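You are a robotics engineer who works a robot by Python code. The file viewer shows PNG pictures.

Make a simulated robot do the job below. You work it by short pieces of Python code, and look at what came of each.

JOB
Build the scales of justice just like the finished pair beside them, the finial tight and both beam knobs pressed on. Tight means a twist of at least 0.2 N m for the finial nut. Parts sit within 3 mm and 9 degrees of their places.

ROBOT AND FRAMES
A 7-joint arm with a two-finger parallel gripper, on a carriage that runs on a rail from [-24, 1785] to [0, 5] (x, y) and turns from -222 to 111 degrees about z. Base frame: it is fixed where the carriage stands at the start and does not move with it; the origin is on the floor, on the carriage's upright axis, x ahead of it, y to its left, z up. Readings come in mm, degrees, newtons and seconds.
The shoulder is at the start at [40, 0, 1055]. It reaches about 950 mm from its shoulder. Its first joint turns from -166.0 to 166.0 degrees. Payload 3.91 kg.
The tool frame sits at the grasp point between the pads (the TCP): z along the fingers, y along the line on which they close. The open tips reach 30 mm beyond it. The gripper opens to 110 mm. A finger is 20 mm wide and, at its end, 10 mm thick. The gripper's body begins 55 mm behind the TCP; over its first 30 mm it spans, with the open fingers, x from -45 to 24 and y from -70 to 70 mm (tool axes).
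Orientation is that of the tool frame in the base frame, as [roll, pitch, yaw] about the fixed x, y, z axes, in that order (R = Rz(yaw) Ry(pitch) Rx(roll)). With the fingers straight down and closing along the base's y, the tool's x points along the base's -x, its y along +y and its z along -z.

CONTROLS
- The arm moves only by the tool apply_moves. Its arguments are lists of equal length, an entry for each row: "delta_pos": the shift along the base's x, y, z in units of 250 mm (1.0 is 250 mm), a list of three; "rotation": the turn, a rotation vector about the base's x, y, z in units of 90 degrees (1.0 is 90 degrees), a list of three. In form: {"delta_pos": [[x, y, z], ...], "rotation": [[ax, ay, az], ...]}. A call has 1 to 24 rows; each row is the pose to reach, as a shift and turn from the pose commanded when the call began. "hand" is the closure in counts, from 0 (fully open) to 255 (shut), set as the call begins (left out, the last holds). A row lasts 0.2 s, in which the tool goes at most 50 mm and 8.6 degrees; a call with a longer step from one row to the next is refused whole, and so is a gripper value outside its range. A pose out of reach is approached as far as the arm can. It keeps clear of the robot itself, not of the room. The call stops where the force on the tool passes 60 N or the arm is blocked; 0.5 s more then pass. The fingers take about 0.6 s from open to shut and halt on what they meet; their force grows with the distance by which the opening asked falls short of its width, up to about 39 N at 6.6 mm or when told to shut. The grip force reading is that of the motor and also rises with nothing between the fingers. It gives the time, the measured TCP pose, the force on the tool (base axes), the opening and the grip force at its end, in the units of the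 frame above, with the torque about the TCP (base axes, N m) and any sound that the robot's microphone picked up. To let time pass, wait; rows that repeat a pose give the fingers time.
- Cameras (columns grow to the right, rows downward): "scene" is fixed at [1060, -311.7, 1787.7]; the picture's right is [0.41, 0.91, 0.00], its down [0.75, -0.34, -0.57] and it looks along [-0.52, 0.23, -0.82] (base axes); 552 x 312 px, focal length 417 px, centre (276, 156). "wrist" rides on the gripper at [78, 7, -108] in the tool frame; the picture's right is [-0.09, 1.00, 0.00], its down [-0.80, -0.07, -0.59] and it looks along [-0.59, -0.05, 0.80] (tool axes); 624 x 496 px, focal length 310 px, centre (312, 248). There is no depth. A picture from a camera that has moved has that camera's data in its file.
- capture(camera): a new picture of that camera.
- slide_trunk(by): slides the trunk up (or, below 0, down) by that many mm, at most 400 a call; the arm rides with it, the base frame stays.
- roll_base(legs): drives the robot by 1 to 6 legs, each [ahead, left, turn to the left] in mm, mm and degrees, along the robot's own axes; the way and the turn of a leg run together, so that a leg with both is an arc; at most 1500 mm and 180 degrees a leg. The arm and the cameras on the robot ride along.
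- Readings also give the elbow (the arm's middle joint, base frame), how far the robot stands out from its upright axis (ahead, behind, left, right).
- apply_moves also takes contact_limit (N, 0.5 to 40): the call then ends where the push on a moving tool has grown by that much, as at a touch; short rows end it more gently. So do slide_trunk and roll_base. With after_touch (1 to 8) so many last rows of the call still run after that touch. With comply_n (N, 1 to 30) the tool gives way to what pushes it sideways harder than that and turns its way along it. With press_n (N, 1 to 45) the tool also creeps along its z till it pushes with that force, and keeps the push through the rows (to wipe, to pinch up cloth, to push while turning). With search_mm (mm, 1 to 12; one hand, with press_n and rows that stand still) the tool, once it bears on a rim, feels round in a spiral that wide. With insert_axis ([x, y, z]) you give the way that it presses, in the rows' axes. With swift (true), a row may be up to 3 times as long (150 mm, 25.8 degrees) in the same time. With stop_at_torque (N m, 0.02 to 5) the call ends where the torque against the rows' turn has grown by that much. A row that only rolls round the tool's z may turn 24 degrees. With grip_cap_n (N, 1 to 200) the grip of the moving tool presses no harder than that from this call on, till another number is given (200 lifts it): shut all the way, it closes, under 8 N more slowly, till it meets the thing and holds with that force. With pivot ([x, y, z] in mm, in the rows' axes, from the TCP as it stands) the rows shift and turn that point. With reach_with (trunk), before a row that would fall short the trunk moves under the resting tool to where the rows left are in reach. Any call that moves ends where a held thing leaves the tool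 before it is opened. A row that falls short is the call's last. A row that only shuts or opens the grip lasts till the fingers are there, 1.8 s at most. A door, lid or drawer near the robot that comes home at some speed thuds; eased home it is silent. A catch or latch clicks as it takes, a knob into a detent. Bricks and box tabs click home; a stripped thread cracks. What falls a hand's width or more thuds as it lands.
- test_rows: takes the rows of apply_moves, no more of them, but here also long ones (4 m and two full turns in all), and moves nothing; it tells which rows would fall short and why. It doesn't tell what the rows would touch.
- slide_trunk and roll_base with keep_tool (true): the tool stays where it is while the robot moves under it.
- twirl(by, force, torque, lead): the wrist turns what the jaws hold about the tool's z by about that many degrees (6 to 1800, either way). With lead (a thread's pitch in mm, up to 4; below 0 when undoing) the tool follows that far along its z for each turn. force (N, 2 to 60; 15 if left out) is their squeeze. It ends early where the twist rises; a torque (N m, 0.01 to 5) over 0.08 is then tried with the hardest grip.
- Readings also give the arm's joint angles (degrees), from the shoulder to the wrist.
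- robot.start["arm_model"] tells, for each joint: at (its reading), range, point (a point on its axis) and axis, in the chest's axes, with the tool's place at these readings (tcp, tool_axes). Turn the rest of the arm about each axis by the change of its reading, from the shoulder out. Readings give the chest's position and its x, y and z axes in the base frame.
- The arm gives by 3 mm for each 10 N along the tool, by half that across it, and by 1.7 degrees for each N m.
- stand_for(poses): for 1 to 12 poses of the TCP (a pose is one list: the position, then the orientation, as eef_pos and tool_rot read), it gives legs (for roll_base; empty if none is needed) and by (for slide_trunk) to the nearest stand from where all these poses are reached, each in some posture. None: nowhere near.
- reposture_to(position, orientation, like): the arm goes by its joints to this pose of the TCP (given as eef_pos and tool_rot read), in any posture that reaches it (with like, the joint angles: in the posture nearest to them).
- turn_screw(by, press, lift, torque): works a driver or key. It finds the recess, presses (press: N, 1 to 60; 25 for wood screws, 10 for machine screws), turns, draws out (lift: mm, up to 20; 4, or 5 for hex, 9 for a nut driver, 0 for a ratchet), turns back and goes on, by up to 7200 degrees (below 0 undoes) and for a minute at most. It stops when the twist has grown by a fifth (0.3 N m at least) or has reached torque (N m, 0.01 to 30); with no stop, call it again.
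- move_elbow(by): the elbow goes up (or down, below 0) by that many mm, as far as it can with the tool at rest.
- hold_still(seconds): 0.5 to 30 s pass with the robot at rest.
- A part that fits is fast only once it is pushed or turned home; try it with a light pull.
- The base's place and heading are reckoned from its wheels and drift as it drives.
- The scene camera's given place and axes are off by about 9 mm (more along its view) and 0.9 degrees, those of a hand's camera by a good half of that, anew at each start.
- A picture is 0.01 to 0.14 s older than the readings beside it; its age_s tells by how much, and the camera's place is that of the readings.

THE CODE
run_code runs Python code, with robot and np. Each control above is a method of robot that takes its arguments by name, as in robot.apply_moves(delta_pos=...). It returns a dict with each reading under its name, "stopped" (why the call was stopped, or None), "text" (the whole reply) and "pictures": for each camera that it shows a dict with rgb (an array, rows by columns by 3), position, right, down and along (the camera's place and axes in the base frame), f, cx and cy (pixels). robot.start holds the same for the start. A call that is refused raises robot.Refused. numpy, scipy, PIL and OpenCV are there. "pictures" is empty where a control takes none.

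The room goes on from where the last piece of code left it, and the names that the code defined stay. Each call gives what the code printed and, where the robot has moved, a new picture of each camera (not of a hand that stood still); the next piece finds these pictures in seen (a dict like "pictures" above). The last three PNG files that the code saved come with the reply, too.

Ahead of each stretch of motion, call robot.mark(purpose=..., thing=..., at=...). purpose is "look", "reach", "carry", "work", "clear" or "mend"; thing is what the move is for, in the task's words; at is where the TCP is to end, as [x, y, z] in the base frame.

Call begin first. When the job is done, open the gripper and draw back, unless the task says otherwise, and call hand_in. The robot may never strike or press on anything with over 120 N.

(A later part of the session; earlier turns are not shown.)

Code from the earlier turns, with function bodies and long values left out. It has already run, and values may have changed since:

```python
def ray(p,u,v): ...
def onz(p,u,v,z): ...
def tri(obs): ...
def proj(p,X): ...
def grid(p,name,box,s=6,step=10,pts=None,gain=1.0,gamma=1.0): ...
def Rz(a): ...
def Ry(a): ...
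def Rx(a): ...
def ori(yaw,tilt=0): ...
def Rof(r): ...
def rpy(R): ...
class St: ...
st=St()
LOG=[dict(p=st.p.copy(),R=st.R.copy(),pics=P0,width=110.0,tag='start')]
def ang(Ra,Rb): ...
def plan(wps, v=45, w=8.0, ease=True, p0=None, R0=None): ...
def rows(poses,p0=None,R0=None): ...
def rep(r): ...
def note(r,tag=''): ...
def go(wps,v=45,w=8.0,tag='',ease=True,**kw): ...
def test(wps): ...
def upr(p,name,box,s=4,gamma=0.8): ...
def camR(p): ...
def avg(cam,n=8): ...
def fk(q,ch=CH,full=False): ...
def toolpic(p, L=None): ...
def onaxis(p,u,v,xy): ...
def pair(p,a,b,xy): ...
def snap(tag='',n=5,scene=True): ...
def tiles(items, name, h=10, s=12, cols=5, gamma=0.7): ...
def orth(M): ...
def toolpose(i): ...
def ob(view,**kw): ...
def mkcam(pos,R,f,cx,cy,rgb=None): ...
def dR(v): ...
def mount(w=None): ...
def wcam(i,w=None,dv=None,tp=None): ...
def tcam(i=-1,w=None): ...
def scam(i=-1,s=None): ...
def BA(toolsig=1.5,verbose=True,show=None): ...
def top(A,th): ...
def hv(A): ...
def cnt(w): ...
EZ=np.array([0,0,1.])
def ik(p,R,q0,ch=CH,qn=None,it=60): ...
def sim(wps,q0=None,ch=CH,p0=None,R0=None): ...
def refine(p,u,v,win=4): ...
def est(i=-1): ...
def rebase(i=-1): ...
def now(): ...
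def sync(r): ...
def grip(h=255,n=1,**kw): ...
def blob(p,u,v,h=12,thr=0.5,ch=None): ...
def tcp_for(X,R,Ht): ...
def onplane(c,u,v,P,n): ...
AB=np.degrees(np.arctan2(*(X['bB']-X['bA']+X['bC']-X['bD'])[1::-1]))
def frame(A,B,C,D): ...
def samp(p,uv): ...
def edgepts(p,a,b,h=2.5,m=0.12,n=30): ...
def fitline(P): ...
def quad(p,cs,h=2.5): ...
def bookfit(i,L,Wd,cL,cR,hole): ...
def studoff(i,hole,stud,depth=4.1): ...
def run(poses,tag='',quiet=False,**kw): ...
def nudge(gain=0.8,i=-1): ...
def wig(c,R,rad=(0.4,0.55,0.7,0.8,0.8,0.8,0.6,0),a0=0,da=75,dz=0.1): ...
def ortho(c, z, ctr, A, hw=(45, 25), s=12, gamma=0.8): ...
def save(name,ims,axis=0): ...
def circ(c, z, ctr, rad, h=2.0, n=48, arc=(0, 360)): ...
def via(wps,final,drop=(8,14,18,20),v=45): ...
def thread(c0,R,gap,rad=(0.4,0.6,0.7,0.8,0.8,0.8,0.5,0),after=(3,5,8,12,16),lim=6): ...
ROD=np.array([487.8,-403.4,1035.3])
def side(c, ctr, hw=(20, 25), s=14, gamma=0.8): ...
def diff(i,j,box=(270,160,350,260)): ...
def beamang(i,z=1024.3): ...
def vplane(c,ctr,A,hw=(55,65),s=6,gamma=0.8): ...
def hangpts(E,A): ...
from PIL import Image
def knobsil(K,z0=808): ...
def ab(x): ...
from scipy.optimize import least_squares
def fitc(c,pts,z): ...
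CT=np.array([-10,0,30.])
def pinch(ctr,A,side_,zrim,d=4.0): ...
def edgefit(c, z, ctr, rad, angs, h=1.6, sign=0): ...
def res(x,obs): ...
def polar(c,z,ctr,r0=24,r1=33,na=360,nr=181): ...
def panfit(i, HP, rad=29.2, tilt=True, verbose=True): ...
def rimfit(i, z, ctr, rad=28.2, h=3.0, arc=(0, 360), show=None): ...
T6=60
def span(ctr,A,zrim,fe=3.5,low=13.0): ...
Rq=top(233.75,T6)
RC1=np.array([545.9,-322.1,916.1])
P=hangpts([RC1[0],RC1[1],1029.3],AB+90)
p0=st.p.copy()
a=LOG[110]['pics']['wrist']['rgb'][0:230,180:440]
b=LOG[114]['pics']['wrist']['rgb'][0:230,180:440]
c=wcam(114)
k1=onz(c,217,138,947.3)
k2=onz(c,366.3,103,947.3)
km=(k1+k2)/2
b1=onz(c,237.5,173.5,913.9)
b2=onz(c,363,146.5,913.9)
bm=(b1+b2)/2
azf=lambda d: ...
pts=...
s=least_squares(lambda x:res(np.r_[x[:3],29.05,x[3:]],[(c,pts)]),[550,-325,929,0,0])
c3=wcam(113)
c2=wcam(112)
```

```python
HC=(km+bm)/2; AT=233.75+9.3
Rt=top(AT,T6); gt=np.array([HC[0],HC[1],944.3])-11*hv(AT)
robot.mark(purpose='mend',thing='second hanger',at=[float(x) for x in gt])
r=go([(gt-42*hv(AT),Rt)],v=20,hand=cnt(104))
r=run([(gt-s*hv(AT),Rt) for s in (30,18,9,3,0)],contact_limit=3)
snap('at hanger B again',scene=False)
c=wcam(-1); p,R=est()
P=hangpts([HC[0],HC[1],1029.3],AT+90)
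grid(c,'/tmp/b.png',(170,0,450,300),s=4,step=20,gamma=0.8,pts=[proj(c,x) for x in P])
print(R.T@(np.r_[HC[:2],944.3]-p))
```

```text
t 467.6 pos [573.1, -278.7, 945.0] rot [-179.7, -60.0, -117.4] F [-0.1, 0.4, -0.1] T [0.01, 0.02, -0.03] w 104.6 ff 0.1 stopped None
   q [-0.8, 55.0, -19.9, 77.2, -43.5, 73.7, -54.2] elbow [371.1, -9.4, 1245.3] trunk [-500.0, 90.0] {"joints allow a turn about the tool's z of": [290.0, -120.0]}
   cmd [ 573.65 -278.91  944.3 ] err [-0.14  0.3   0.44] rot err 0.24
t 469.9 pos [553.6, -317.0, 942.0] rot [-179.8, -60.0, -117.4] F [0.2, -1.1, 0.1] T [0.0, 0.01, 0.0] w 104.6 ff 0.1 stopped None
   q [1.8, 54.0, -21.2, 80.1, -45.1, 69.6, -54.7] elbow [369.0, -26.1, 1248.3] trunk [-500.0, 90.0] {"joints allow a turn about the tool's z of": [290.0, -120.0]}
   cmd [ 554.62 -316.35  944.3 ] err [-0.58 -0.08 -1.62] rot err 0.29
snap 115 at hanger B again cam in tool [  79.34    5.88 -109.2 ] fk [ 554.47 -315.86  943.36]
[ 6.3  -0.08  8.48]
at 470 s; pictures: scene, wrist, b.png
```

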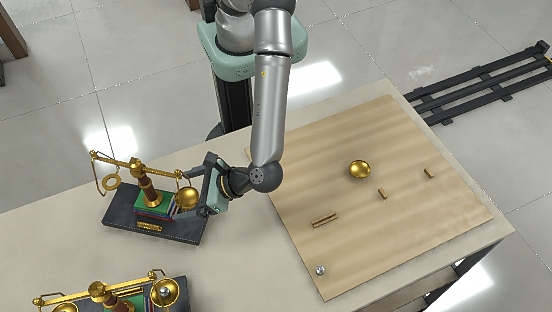

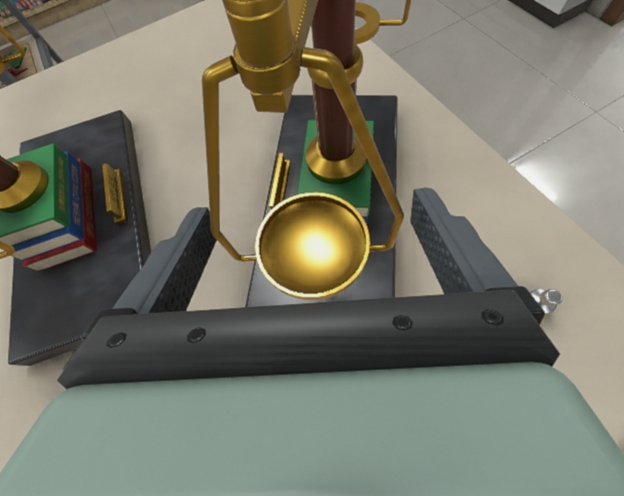

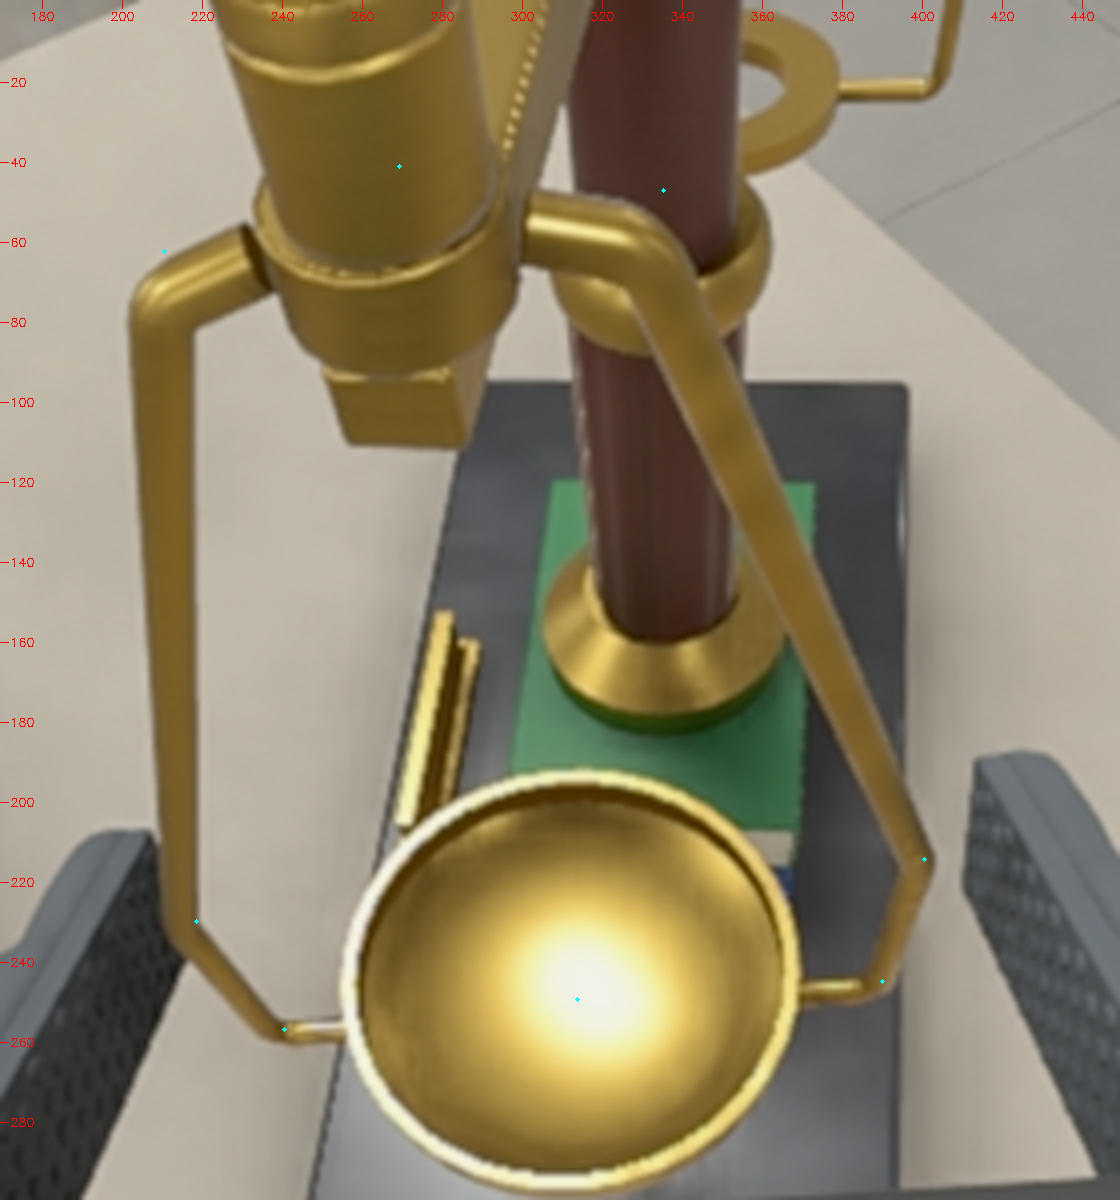

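```python
k1=onz(c,214.5,232,947.3); k2=onz(c,399.5,215,947.3); km=(k1+k2)/2
off=R.T@(km-p); print(off, azf(k2-k1)-90-AB, 'beam',azf(km-ROD)-AB)
tw=(azf(k2-k1)-90-AB)-(azf(km-ROD)-AB); print('twist against beam',tw)
p1=st.p+0.8*off[1]*st.R[:,1]
r=run([(p1,Rt),(p1,Rt),(p1,Rt),(p1,Rt),(p1,Rt)],hand=255,grip_cap_n=10)
snap('hanger B regripped',scene=False)
p,R=est(); piv=st.p+(km-p)*[1,1,0]
from scipy.spatial.transform import Rotation as Rot
def rz(a): return Rot.from_euler('z',a,degrees=True).as_matrix()
pS=st.p.copy()
ps=[(piv+rz(-tw*f)@(pS-piv),rz(-tw*f)@Rt) for f in (0.12,0.32,0.55,0.78,0.93,1.0)]
r=run(ps,contact_limit=4)
snap('hanger B turned',scene=False)
c=wcam(-1)
grid(c,'/tmp/b.png',(170,0,450,300),s=4,step=20,gamma=0.8)
```

```text
[ 8.68 -1.36  6.61] 9.724258232834067 beam -3.0946339945466477
twist against beam 12.818892227380715
t 471.3 pos [554.5, -318.0, 943.2] rot [-179.7, -60.0, -117.0] F [-0.1, -0.1, 0.2] T [0.02, 0.0, -0.02] w 87.3 ff 11.0 stopped None
   q [1.8, 54.1, -21.2, 79.9, -45.2, 69.5, -54.9] elbow [369.0, -26.1, 1248.3] trunk [-500.0, 90.0] {'mean force': [0.02, -0.22, 0.12], "joints allow a turn about the tool's z of": [290.0, -120.0]}
   cmd [ 555.59 -316.84  944.3 ] err [-0.35 -0.25 -1.02] rot err 0.26
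snap 116 hanger B regripped cam in tool [  77.16    6.97 -110.  ] fk [ 555.98 -316.17  943.36]
t 472.8 pos [557.3, -318.0, 944.2] rot [-179.7, -59.9, -129.7] F [-0.6, -0.2, 0.0] T [-0.02, -0.02, -0.01] w 87.2 ff 10.2 stopped None
   q [5.0, 59.2, -20.5, 68.2, -37.6, 82.0, -55.1] elbow [381.6, -42.8, 1219.9] trunk [-500.0, 90.0] {"joints allow a turn about the tool's z of": [280.0, -120.0]}
   cmd [ 557.6  -318.04  944.3 ] err [0.15 0.49 0.21] rot err 0.37
snap 117 hanger B turned cam in tool [  78.13    6.58 -110.12] fk [ 558.19 -317.11  944.83]
at 473 s; pictures: scene, wrist, b.png
```

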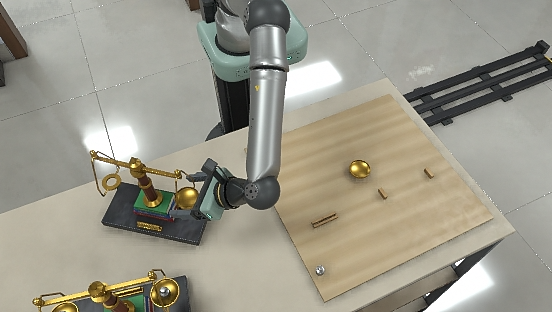

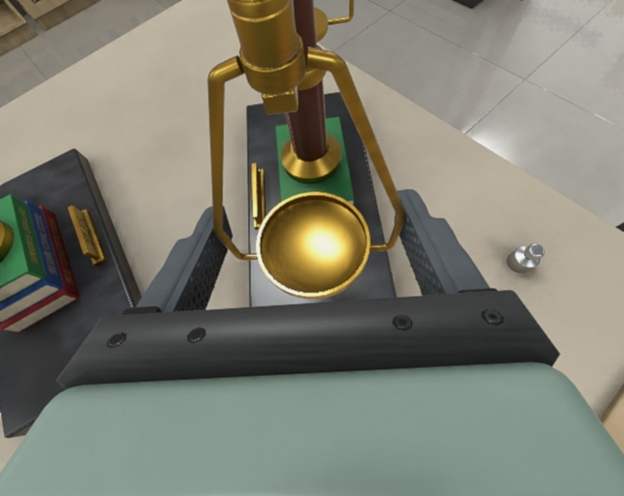

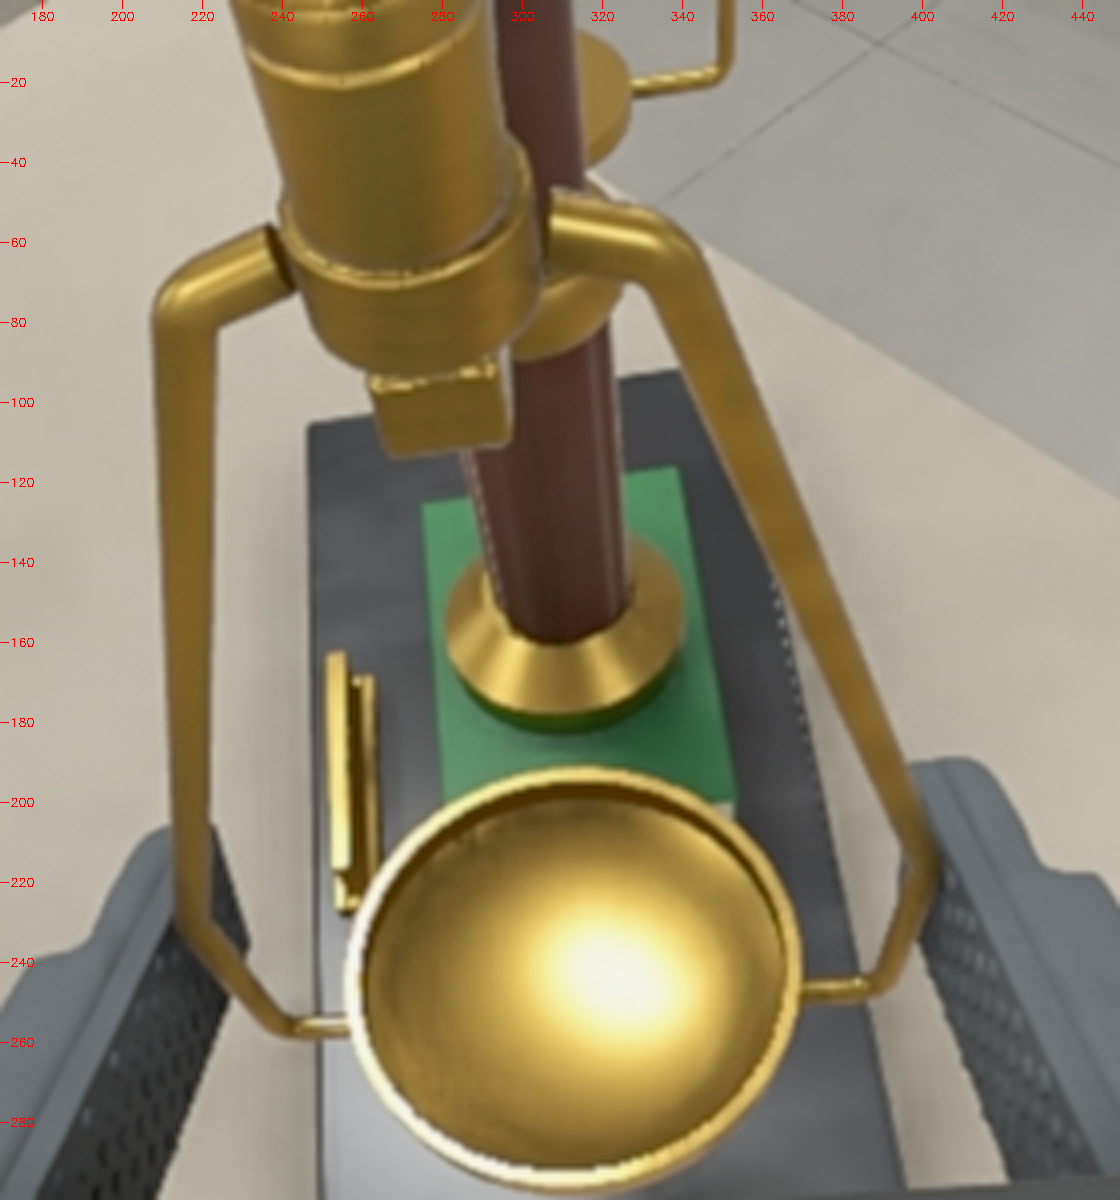

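```python
WA=np.array([402.7,-233.3,815.])
ims=[]
for i in (79,82,95,102,110,114,117):
    ims.append(side(wcam(i),WA,hw=(16,24),s=7))
save('/tmp/a.png',ims,axis=1)
c=wcam(117); p,R=est(117)
f=rimfit(117,929,[550,-327],29.1); print('pan B',f)
def wgrip(W,zb,A,th=55,f0=1.0,h0=5.5):
    R=top(A,th); C=np.array([W[0],W[1],zb+h0])+f0*hv(A); return C-R@CT,R
gw,Rw=wgrip(WA,800,245); AW=231
pw,Rv=wgrip([550,-326.8],922,AW); print(gw,pw)
out=st.p+55*hv(AB-3)+4*EZ
W=[(out,st.R),(np.array([525,-185,925.]),top(238,57)),(gw+30*EZ-14*hv(245),Rw),(gw,Rw),(gw+50*EZ,Rw),(np.array([520,-190,950.]),top(238,55)),(pw+12*EZ+60*hv(AB-3),Rv),(pw+12*EZ,Rv),(pw,Rv)]
sim(W); test(W)
```

```text
pan B (array([ 550.36, -324.52,  929.  ]), np.float64(28.397754934624388), 30, np.float64(0.5432476917855897))
[ 410.24 -217.13  830.9 ] [ 561.23 -312.94  952.9 ]
[ 592. -275.  948.] q [  6.  62. -13.  60. -41.  91. -54.] err 0.0 elbow [ 391.  -43. 1201.] wrist [ 706. -139. 1051.]
[ 525. -185.  925.] q [ -1.  49.  -7.  90. -45.  79. -39.] err 0.0 elbow [ 350.   -1. 1279.] wrist [ 616.  -39. 1037.]
[ 416. -204.  861.] q [  3.  44.  -5. 116. -58.  61. -23.] err 0.0 elbow [ 331.  -17. 1303.] wrist [487. -52. 978.]
[ 410. -217.  831.] q [  5.  48.  -4. 116. -61.  59. -20.] err 0.0 elbow [ 346.  -29. 1283.] wrist [481. -65. 948.]
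[ 410. -217.  881.] q [  6.  41.  -2. 117. -60.  62. -24.] err 0.0 elbow [ 316.  -32. 1319.] wrist [481. -65. 998.]
[ 520. -190.  950.] q [  5.  44.   1.  92. -48.  82. -38.] err 0.0 elbow [ 332.  -27. 1300.] wrist [ 609.  -48. 1068.]
[ 599. -266.  965.] q [ 11.  59.  -0.  60. -46.  93. -51.] err 0.0 elbow [ 378.  -68. 1222.] wrist [ 705. -136. 1082.]
[ 561. -313.  965.] q [ 16.  54.  -1.  69. -48.  87. -51.] err 0.0 elbow [ 358.  -90. 1247.] wrist [ 667. -182. 1082.]
[ 561. -313.  953.] q [ 16.  55.  -1.  69. -49.  86. -50.] err 0.0 elbow [ 361.  -91. 1242.] wrist [ 667. -182. 1070.]
every row is in reach
at 473 s; pictures: scene, wrist, a.png
```

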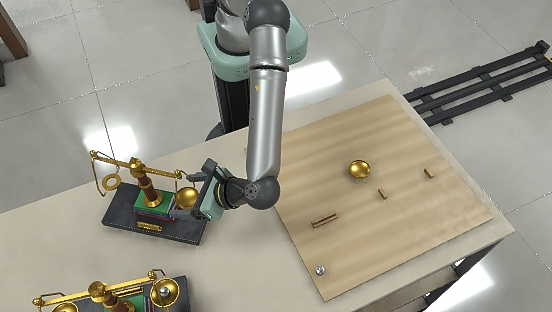

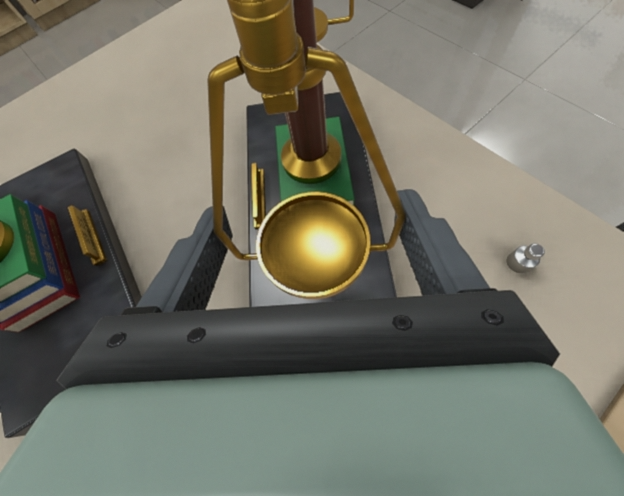

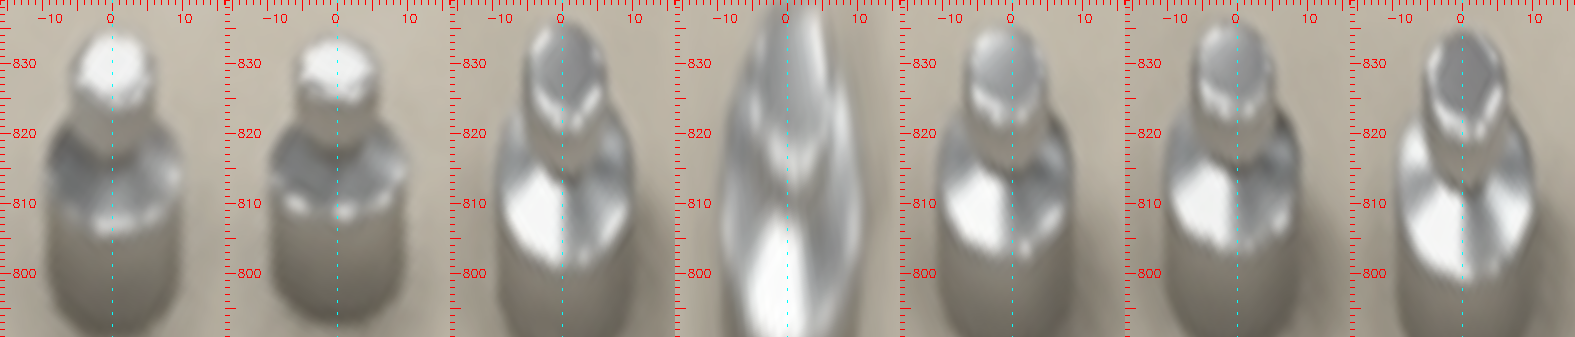

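```python
robot.mark(purpose='clear',thing='second hanger',at=[float(x) for x in out])
r=grip(cnt(104))
r=go([(out,st.R)],v=28)
snap('hanger B square')
robot.mark(purpose='reach',thing='first weight',at=[float(x) for x in gw])
ps=plan([(np.array([525,-185,925.]),top(238,57)),(gw+36*EZ-17*hv(245),Rw)],v=42)+[(gw+28*EZ-13*hv(245),Rw),(gw+24*EZ-12*hv(245),Rw)]
r=run(ps,hand=cnt(38))
snap('over weight A')
c=wcam(-2); grid(c,'/tmp/a.png',(210,80,410,220),s=6,gamma=0.8)
c=wcam(-1); u,v=proj(c,WA); u=int(u);v=int(v)
def wsil(W,zb): return [np.r_[np.array(W[:2])+r_*hv(a)[:2],zb+z] for r_,z in ((9.75,0),(9.75,14),(5.75,28)) for a in range(0,360,30)]
grid(c,'/tmp/b.png',(u-35,v-40,u+35,v+35),s=12,step=5,gamma=0.8,pts=[proj(c,x) for x in wsil(WA,800)])
```

```text
t 473.3 pos [557.3, -318.0, 944.2] rot [-179.7, -59.9, -129.8] F [-1.1, -0.1, 0.8] T [-0.03, 0.0, 0.01] w 104.5 ff 0.1 stopped None
   q [5.0, 59.3, -20.5, 68.2, -37.6, 82.0, -55.1] elbow [381.6, -42.8, 1219.9] trunk [-500.0, 90.0] {'mean force': [-0.39, 0.0, -0.86], "joints allow a turn about the tool's z of": [280.0, -120.0]}
   cmd [ 557.6  -318.04  944.3 ] err [ 0.    0.5  -0.26] rot err 0.29
t 474.3 pos [591.4, -273.0, 947.5] rot [-179.7, -59.9, -129.8] F [0.1, 0.4, 0.2] T [0.0, 0.01, -0.03] w 104.5 ff 0.2 stopped None
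   q [2.4, 62.5, -19.1, 60.3, -35.9, 88.8, -55.5] elbow [395.3, -25.9, 1198.5] trunk [-500.0, 90.0] {"joints allow a turn about the tool's z of": [270.0, -120.0]}
   cmd [ 592.4  -275.45  948.3 ] err [-0.55  2.6  -0.99] rot err 0.29
snap 118 hanger B square cam in tool [  80.05    6.59 -108.  ] fk [ 592.29 -272.7   947.12]
t 476.6 pos [413.8, -205.2, 853.6] rot [-179.9, -54.9, -114.8] F [1.0, 0.0, 0.0] T [0.04, -0.02, -0.04] w 71.5 ff 0.1 stopped None
   q [-10.4, 46.8, -20.7, 116.3, -48.9, 51.8, -29.6] elbow [339.2, 43.0, 1288.6] trunk [-500.0, 90.0] {"joints allow a turn about the tool's z of": [290.0, -150.0]}
   cmd [ 415.31 -206.26  854.9 ] err [-1.25  0.81 -1.02] rot err 0.30
snap 119 over weight A cam in tool [  81.16    5.88 -107.48] fk [ 414.32 -205.7   854.16]
at 478 s; pictures: scene, wrist, a.png, b.png
```

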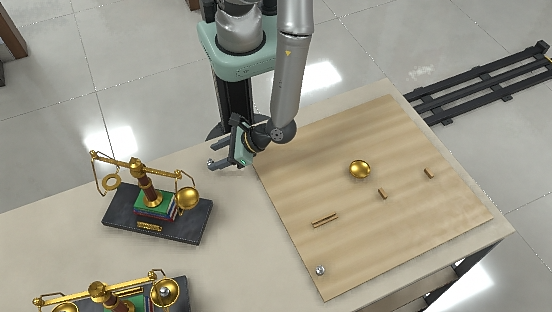

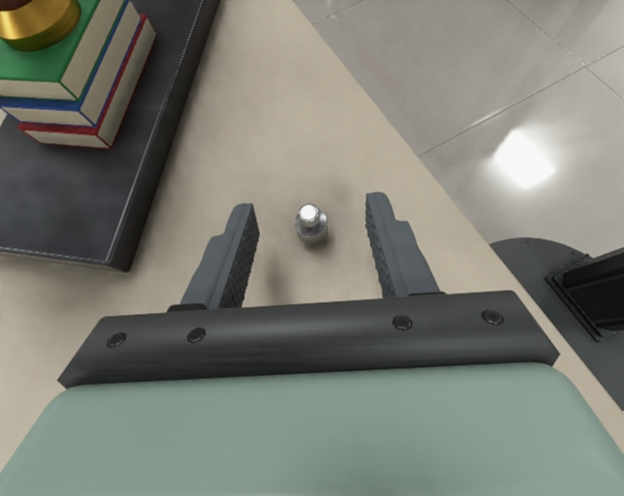

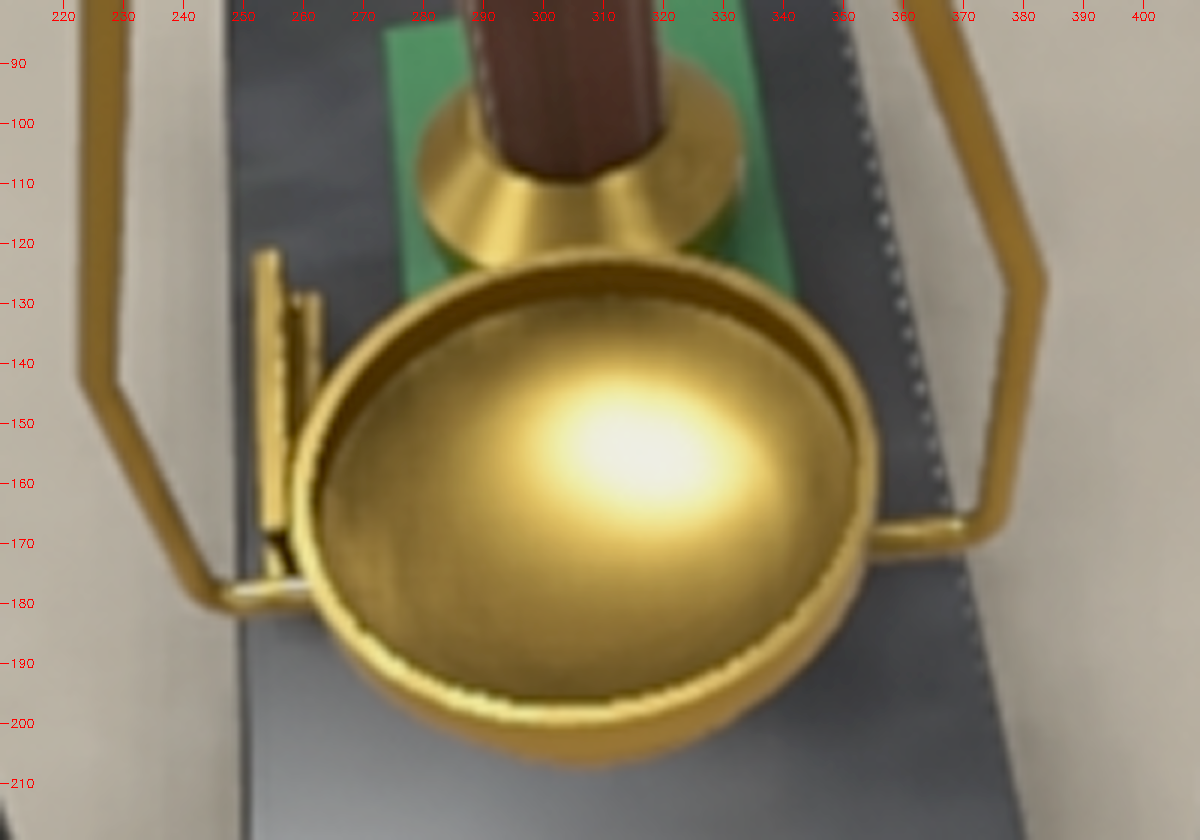

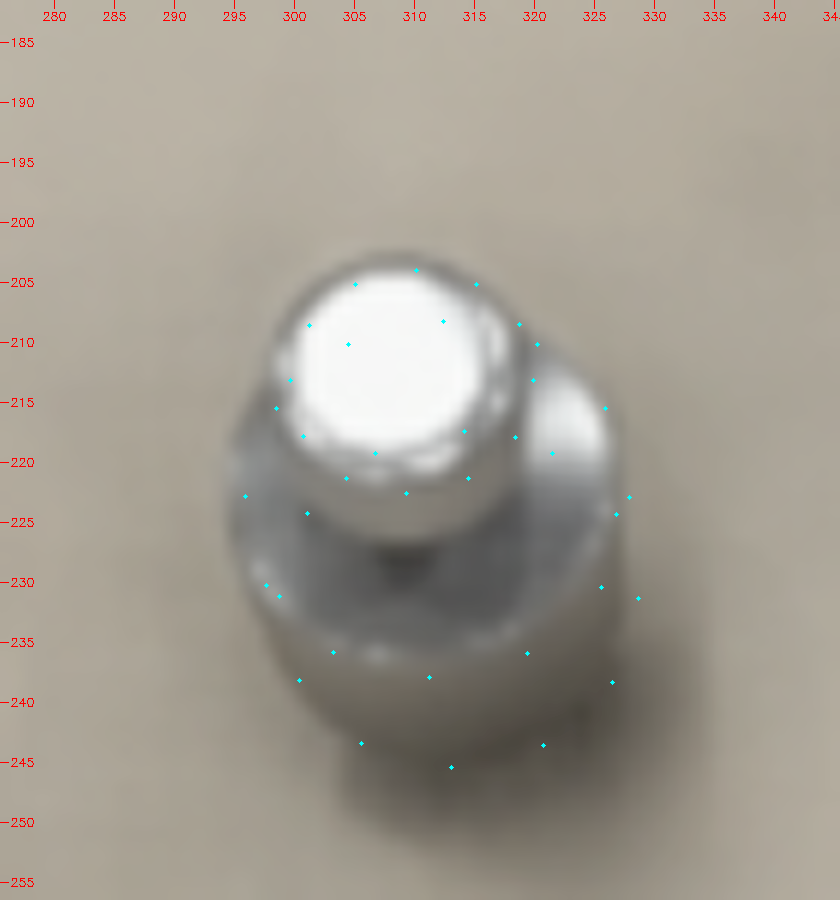

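```python
u,v=proj(c,np.r_[WA[:2],814]); WA=onz(c,u-1.2,v-1.3,814); print(WA)
gw,Rw=wgrip(WA,800,245)
p,R=est(119); gw=gw-0.5*(p-st.p)
r=run([(gw+z*EZ-s*hv(245),Rw) for z,s in ((17,8),(10,4),(4.5,1.5),(1.5,0.3),(0,0))],hand=cnt(36),grip_cap_n=22,contact_limit=3)
assert not r['stopped']
r=grip(255,grip_cap_n=22)
snap('weight A gripped',scene=False)
c=wcam(-1); p,R=est(); print(p+R@CT, R.T@(np.r_[WA[:2],800]-p))
u,v=proj(c,WA); u=int(u);v=int(v)
grid(c,'/tmp/b.png',(u-35,v-45,u+35,v+35),s=12,step=5,gamma=0.8,pts=[proj(c,x) for x in wsil(WA,800)])
```

```text
[ 402.94 -234.42  814.  ]
t 480.1 pos [408.9, -218.2, 830.4] rot [180.0, -55.0, -114.9] F [0.0, -0.6, 0.0] T [0.0, -0.01, 0.02] w 35.9 ff 0.0 stopped None
   q [-9.4, 50.3, -21.2, 115.7, -50.2, 48.8, -27.7] elbow [354.1, 36.0, 1271.6] trunk [-500.0, 90.0] {"joints allow a turn about the tool's z of": [290.0, -160.0]}
   cmd [ 411.13 -218.25  831.06] err [-0.97  0.42 -0.7 ] rot err 0.10
t 481.4 pos [408.9, -218.2, 830.5] rot [180.0, -55.0, -114.9] F [-0.7, 0.5, 0.4] T [0.0, 0.0, -0.03] w 18.4 ff 19.0 stopped None
   q [-9.4, 50.3, -21.2, 115.7, -50.2, 48.8, -27.7] elbow [354.1, 36.0, 1271.6] trunk [-500.0, 90.0] {'mean force': [0.14, -0.04, -0.15], "joints allow a turn about the tool's z of": [290.0, -160.0]}
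   cmd [ 411.13 -218.25  831.06] err [-0.97  0.37 -0.65] rot err 0.10
snap 120 weight A gripped cam in tool [  78.43    5.21 -108.36] fk [ 411.42 -217.55  830.33]
[ 402.38 -235.32  805.23] [-14.88  -0.13  32.14]
at 481 s; pictures: scene, wrist, b.png
```

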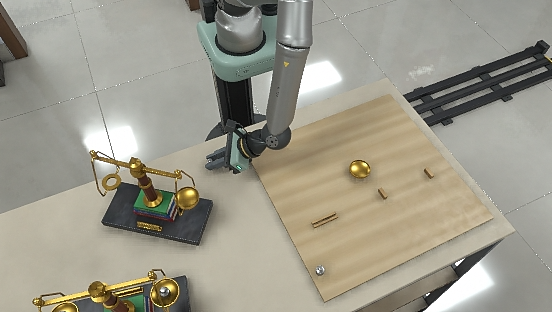

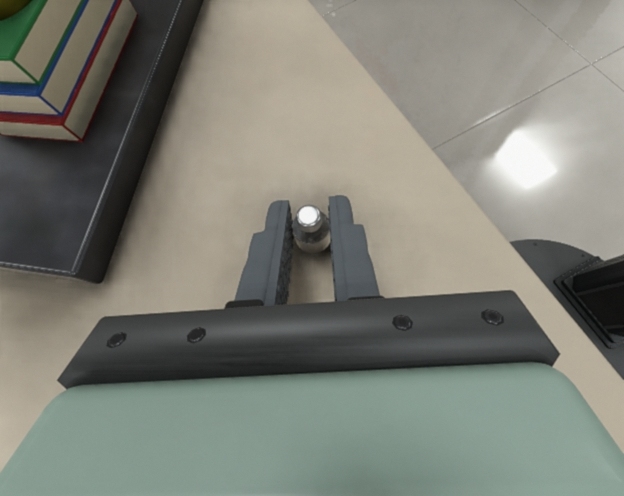

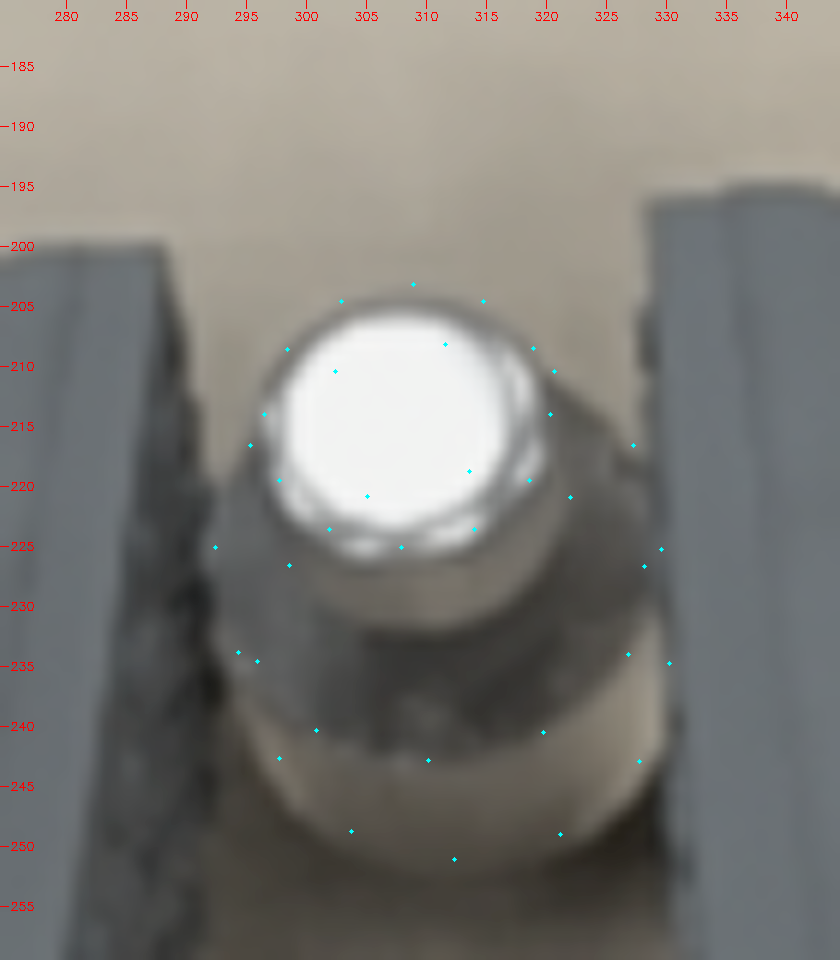

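```python
HW=R.T@(np.r_[WA[:2],800]-0.6*hv(245)-p); print(HW)
c=wcam(118)
pts=[(258.3,163),(262,146),(274,132),(292,123.3),(312,120.5),(333,124.5),(348,135),(356,155),(353,171),(342,186),(324,196.5),(302,200.3),(281,196),(265,183)]
print(fitc(c,pts,929)); PC1=np.r_[fitc(c,pts,929)[0][:2],929]
k1=onz(c,225.8,143,947.3); k2=onz(c,380.7,127,947.3); km=(k1+k2)/2; print(km,azf(k2-k1)-90-AB,azf(km-ROD)-AB)
b1=onz(c,245,178.5,913.9); b2=onz(c,374,167.5,913.9); print((b1+b2)/2)
AW=230.8; Rv=top(AW,55)
pw=tcp_for([km[0],km[1],921.5],Rv,HW); print(pw)
robot.mark(purpose='carry',thing='first weight',at=[float(x) for x in pw])
pre=pw+14*EZ-48*hv(AW)
ps=plan([(st.p+55*EZ,Rw),(np.array([520,-195,955.]),top(238,55)),(pre-14*hv(AW),Rv)],v=42)+[(pre-4*hv(AW),Rv),(pre,Rv)]
r=run(ps)
snap('weight A before pan')
c=wcam(-1)
grid(c,'/tmp/b.png',(210,100,410,260),s=6,gamma=0.8,pts=[proj(c,np.r_[km[:2],929]+29.05*hv(a)) for a in range(0,360,20)])
```

```text
[-15.23  -0.13  31.65]
(array([ 550.12, -325.34,   29.41]), np.float64(0.21))
[ 550.3  -325.77  947.3 ] -3.155675895969246 -2.589740662849941
[ 550.16 -325.55  913.9 ]
[ 561.07 -312.36  952.13]
t 483.9 pos [590.5, -274.6, 966.9] rot [-179.9, -54.8, -128.9] F [-0.3, -0.1, -0.4] T [0.02, 0.01, -0.01] w 18.4 ff 19.0 stopped None
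   q [3.3, 58.3, -18.2, 62.5, -33.8, 86.6, -57.4] elbow [379.9, -31.6, 1224.3] trunk [-500.0, 90.0] {"joints allow a turn about the tool's z of": [270.0, -120.0]}
   cmd [ 591.4  -275.17  966.13] err [-0.63  1.18  0.77] rot err 0.43
snap 121 weight A before pan cam in tool [  78.38    6.29 -108.19] fk [ 591.04 -273.37  966.9 ]
at 484 s; pictures: scene, wrist, b.png
```

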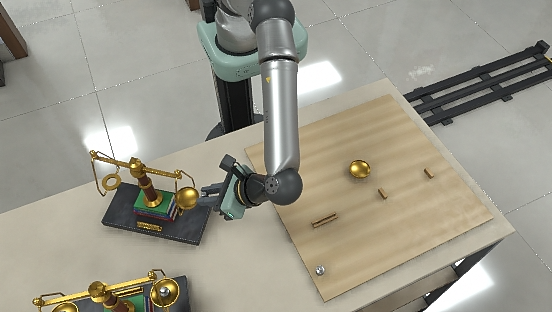

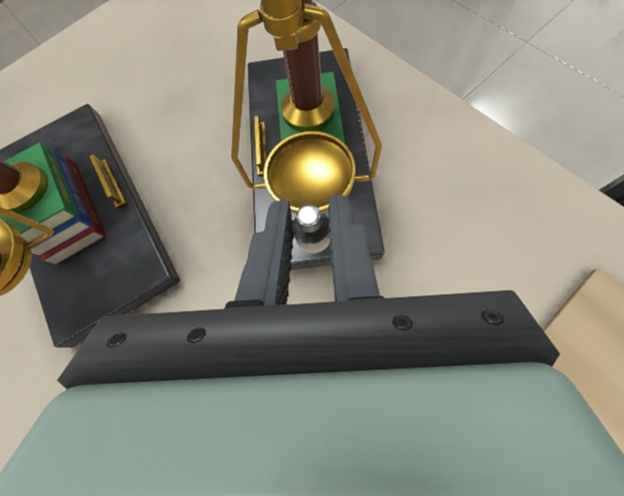

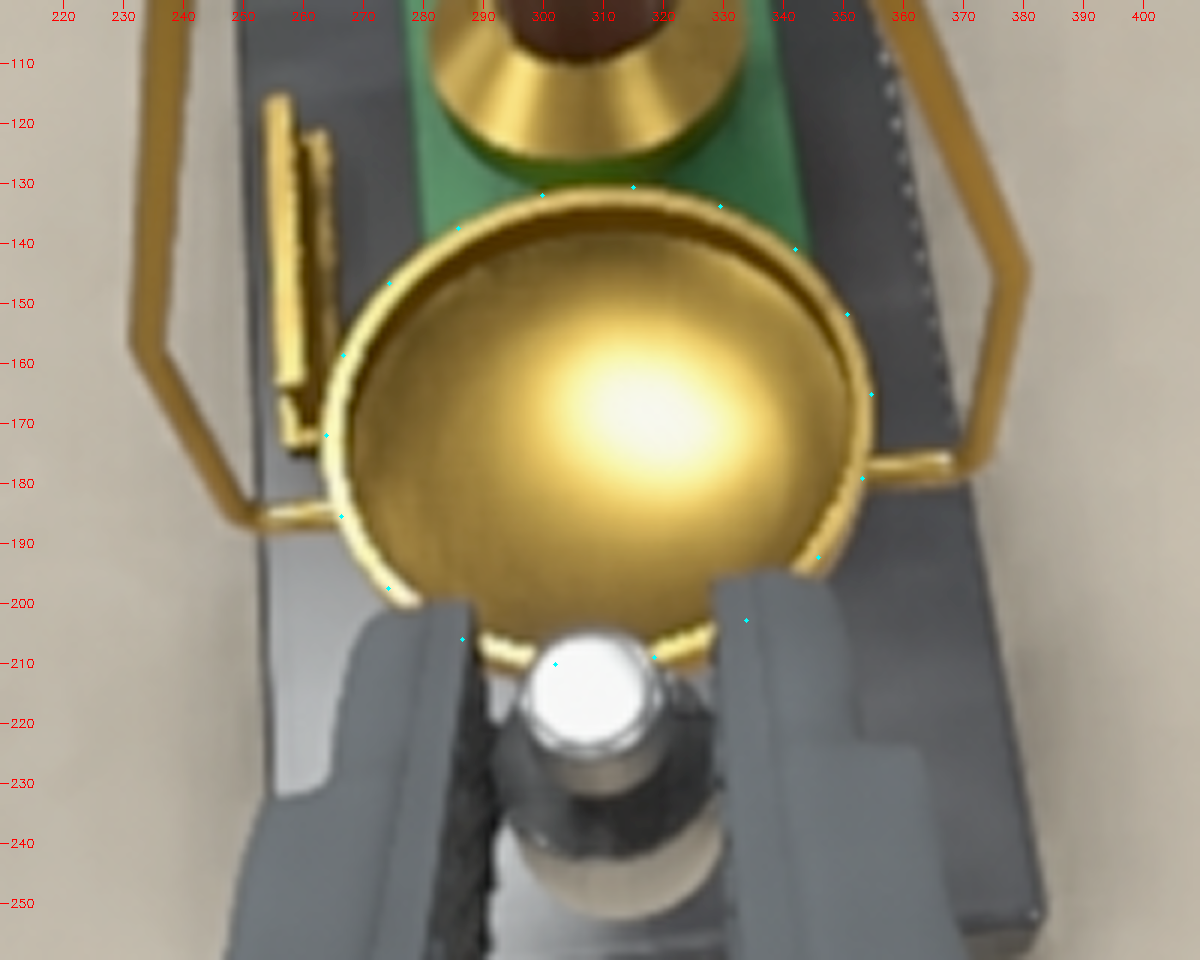

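```python
tg=pw+0.7*hv(AW)
ps=[(tg+14*EZ-s*hv(AW),Rv) for s in (36,22,10,3)]+[(tg+z*EZ,Rv) for z in (12,8,5,3)]
r=run(ps,contact_limit=2.5)
snap('weight A above pan',scene=False)
p,R=est(); Wb_=p+R@HW; print('weight bottom',Wb_,ab(Wb_-km))
c=wcam(-1)
grid(c,'/tmp/b.png',(230,150,390,290),s=7,gamma=0.8,pts=[proj(c,np.r_[Wb_[:2],929]+29.05*hv(a)) for a in range(0,360,20)])
```

```text
t 486.8 pos [559.3, -312.5, 954.7] rot [-179.9, -54.8, -128.9] F [-0.7, -0.4, -0.1] T [-0.01, -0.01, -0.01] w 18.4 ff 19.6 stopped None
   q [5.7, 56.2, -19.3, 69.5, -35.3, 80.2, -56.8] elbow [371.4, -47.5, 1237.9] trunk [-500.0, 90.0] {"joints allow a turn about the tool's z of": [280.0, -120.0]}
   cmd [ 560.62 -312.91  955.13] err [-0.97  0.67 -0.5 ] rot err 0.43
snap 122 weight A above pan cam in tool [  77.4     7.56 -109.23] fk [ 560.   -311.96  954.55]
weight bottom [ 548.87 -325.19  924.06] [ -0.38   1.5  -23.24]
at 487 s; pictures: scene, wrist, b.png
```

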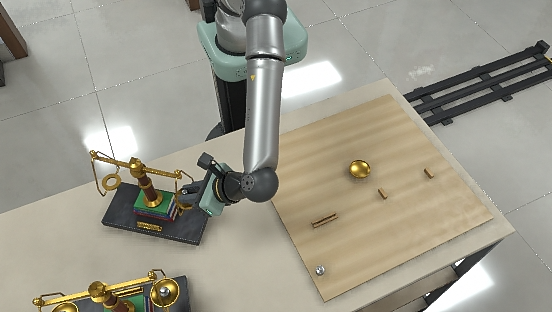

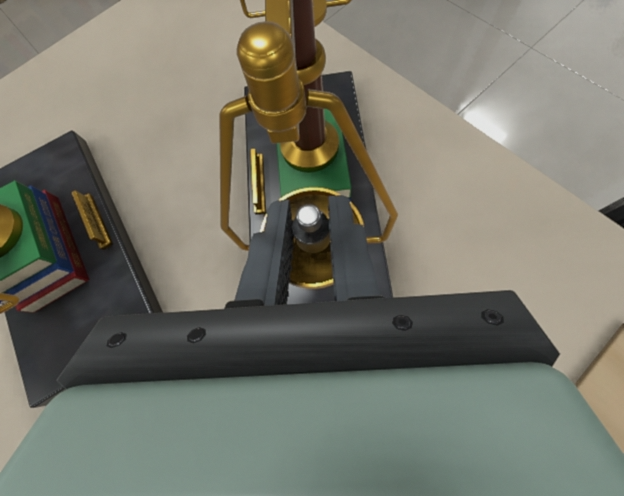

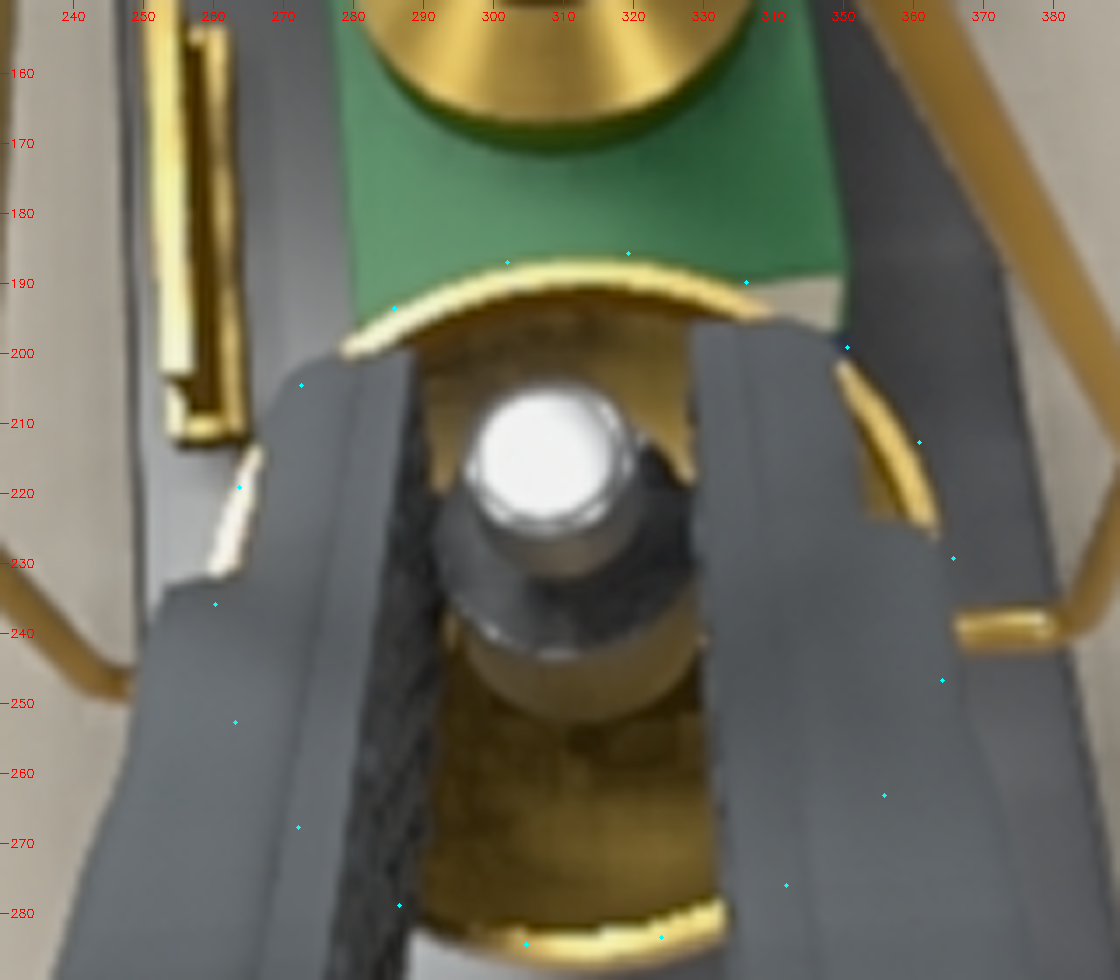

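```python
p0=st.p+0.6*hv(AW+90)-0.3*hv(AW)
r=run([(p0-z*EZ,Rv) for z in (0.8,1.6,2.4,3.2,4,5,6)],contact_limit=2.0)
snap('weight A down',scene=False)
p,R=est(); Wb_=p+R@HW; print('weight bottom',Wb_,ab(Wb_-km),'corner',p+R@CT)
c=wcam(-1)
grid(c,'/tmp/b.png',(230,150,390,290),s=7,gamma=0.8,pts=[proj(c,np.r_[Wb_[:2],929]+29.05*hv(a)) for a in range(0,360,20)])
```

```text
t 488.5 pos [560.3, -314.1, 948.6] rot [-179.9, -54.8, -128.9] F [0.1, 0.0, 0.0] T [0.02, 0.0, 0.01] w 18.4 ff 18.8 stopped None
   q [5.8, 56.8, -19.2, 69.2, -35.2, 79.9, -56.6] elbow [376.4, -49.1, 1232.9] trunk [-500.0, 90.0] {"joints allow a turn about the tool's z of": [280.0, -120.0]}
   cmd [ 561.28 -313.05  949.13] err [-0.47 -0.15 -0.33] rot err 0.43
snap 123 weight A down cam in tool [  77.33    6.62 -109.32] fk [ 561.31 -312.3   948.99]
weight bottom [ 550.31 -326.55  918.13] [ -0.63  -0.46 -29.17] corner [ 549.16 -327.76  923.35]
at 488 s; pictures: scene, wrist, b.png
```

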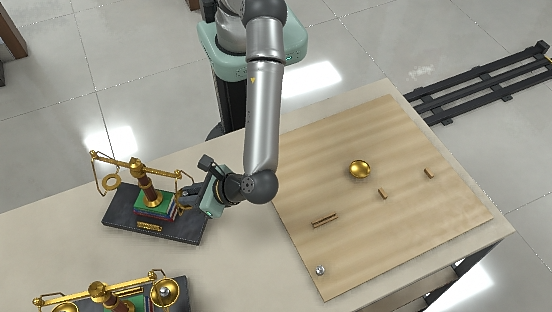

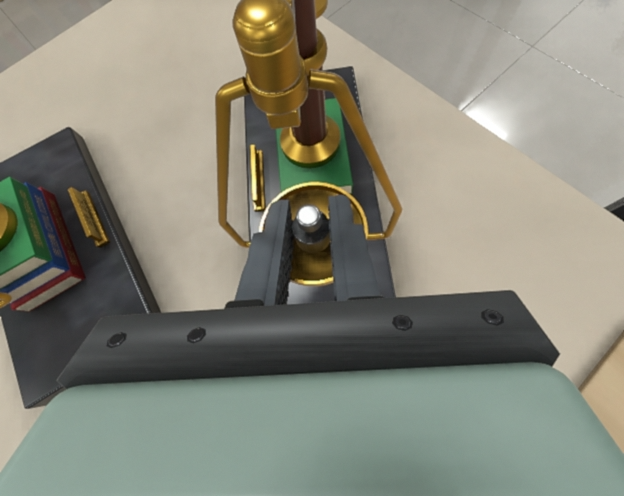

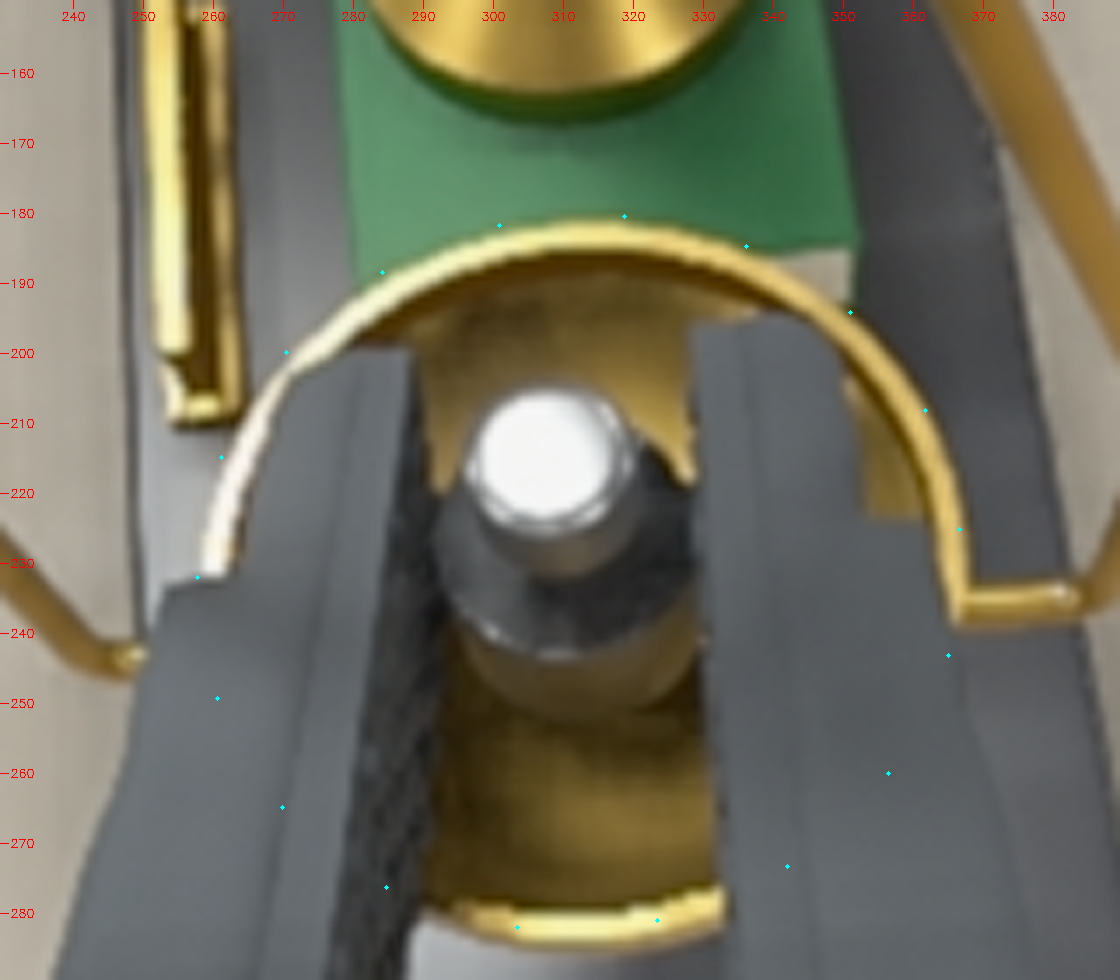

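```python
MP=np.array([745,-429,935.])
L=[]
for i in range(len(LOG)):
    if 'wrist' not in LOG[i]['pics']: continue
    cc=wcam(i); d=MP-cc['position']
    if d@cc['along']<=0: continue
    u,v=proj(cc,MP)
    if 25<u<600 and 20<v<290: L.append((round(np.linalg.norm(d)),i,round(u),round(v),round(np.degrees(np.arcsin(-d[2]/np.linalg.norm(d)))),round(azf(d))))
L.sort(); print(L)
sel=[]; 
for x in L:
    if all(abs(x[4]-y[4])>4 or abs(x[5]-y[5])>10 for y in sel): sel.append(x)
print(sel[:6])
ims=[side(wcam(x[1]),MP,hw=(36,36),s=7) for x in sel[:6]]
while len(ims)<6: ims.append(np.zeros_like(ims[0]))
save('/tmp/a.png',[np.hstack(ims[:3]),np.hstack(ims[3:6])])
```

```text
[(353, 100, 66, 210, 42, -10), (353, 101, 64, 210, 42, -10), (354, 99, 66, 209, 43, -10), (369, 8, 569, 101, 39, 6), (369, 98, 81, 198, 45, -10), (374, 56, 26, 212, 44, -4), (375, 1, 398, 154, 29, 15), (380, 43, 41, 269, 42, -18), (381, 7, 552, 114, 41, 6), (382, 69, 537, 283, 36, -20), (383, 14, 552, 116, 41, 6), (383, 15, 552, 117, 41, 6), (383, 16, 553, 118, 41, 6), (384, 102, 93, 187, 47, -10), (386, 73, 537, 272, 38, -20), (387, 47, 56, 284, 46, -5), (387, 55, 42, 213, 46, -4), (390, 66, 95, 275, 38, 8), (390, 74, 518, 286, 37, -19), (391, 72, 520, 284, 37, -19), (394, 13, 543, 125, 43, 6), (394, 24, 179, 67, 36, -10), (401, 51, 61, 214, 48, -4), (402, 42, 70, 278, 46, -17), (406, 23, 187, 81, 38, -10), (414, 22, 195, 92, 40, -10), (416, 65, 114, 253, 42, 8), (438, 6, 583, 108, 39, 4), (458, 21, 208, 62, 37, -15)]
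[(353, 100, 66, 210, 42, -10), (369, 8, 569, 101, 39, 6), (375, 1, 398, 154, 29, 15), (382, 69, 537, 283, 36, -20), (384, 102, 93, 187, 47, -10)]
at 488 s; pictures: a.png
```

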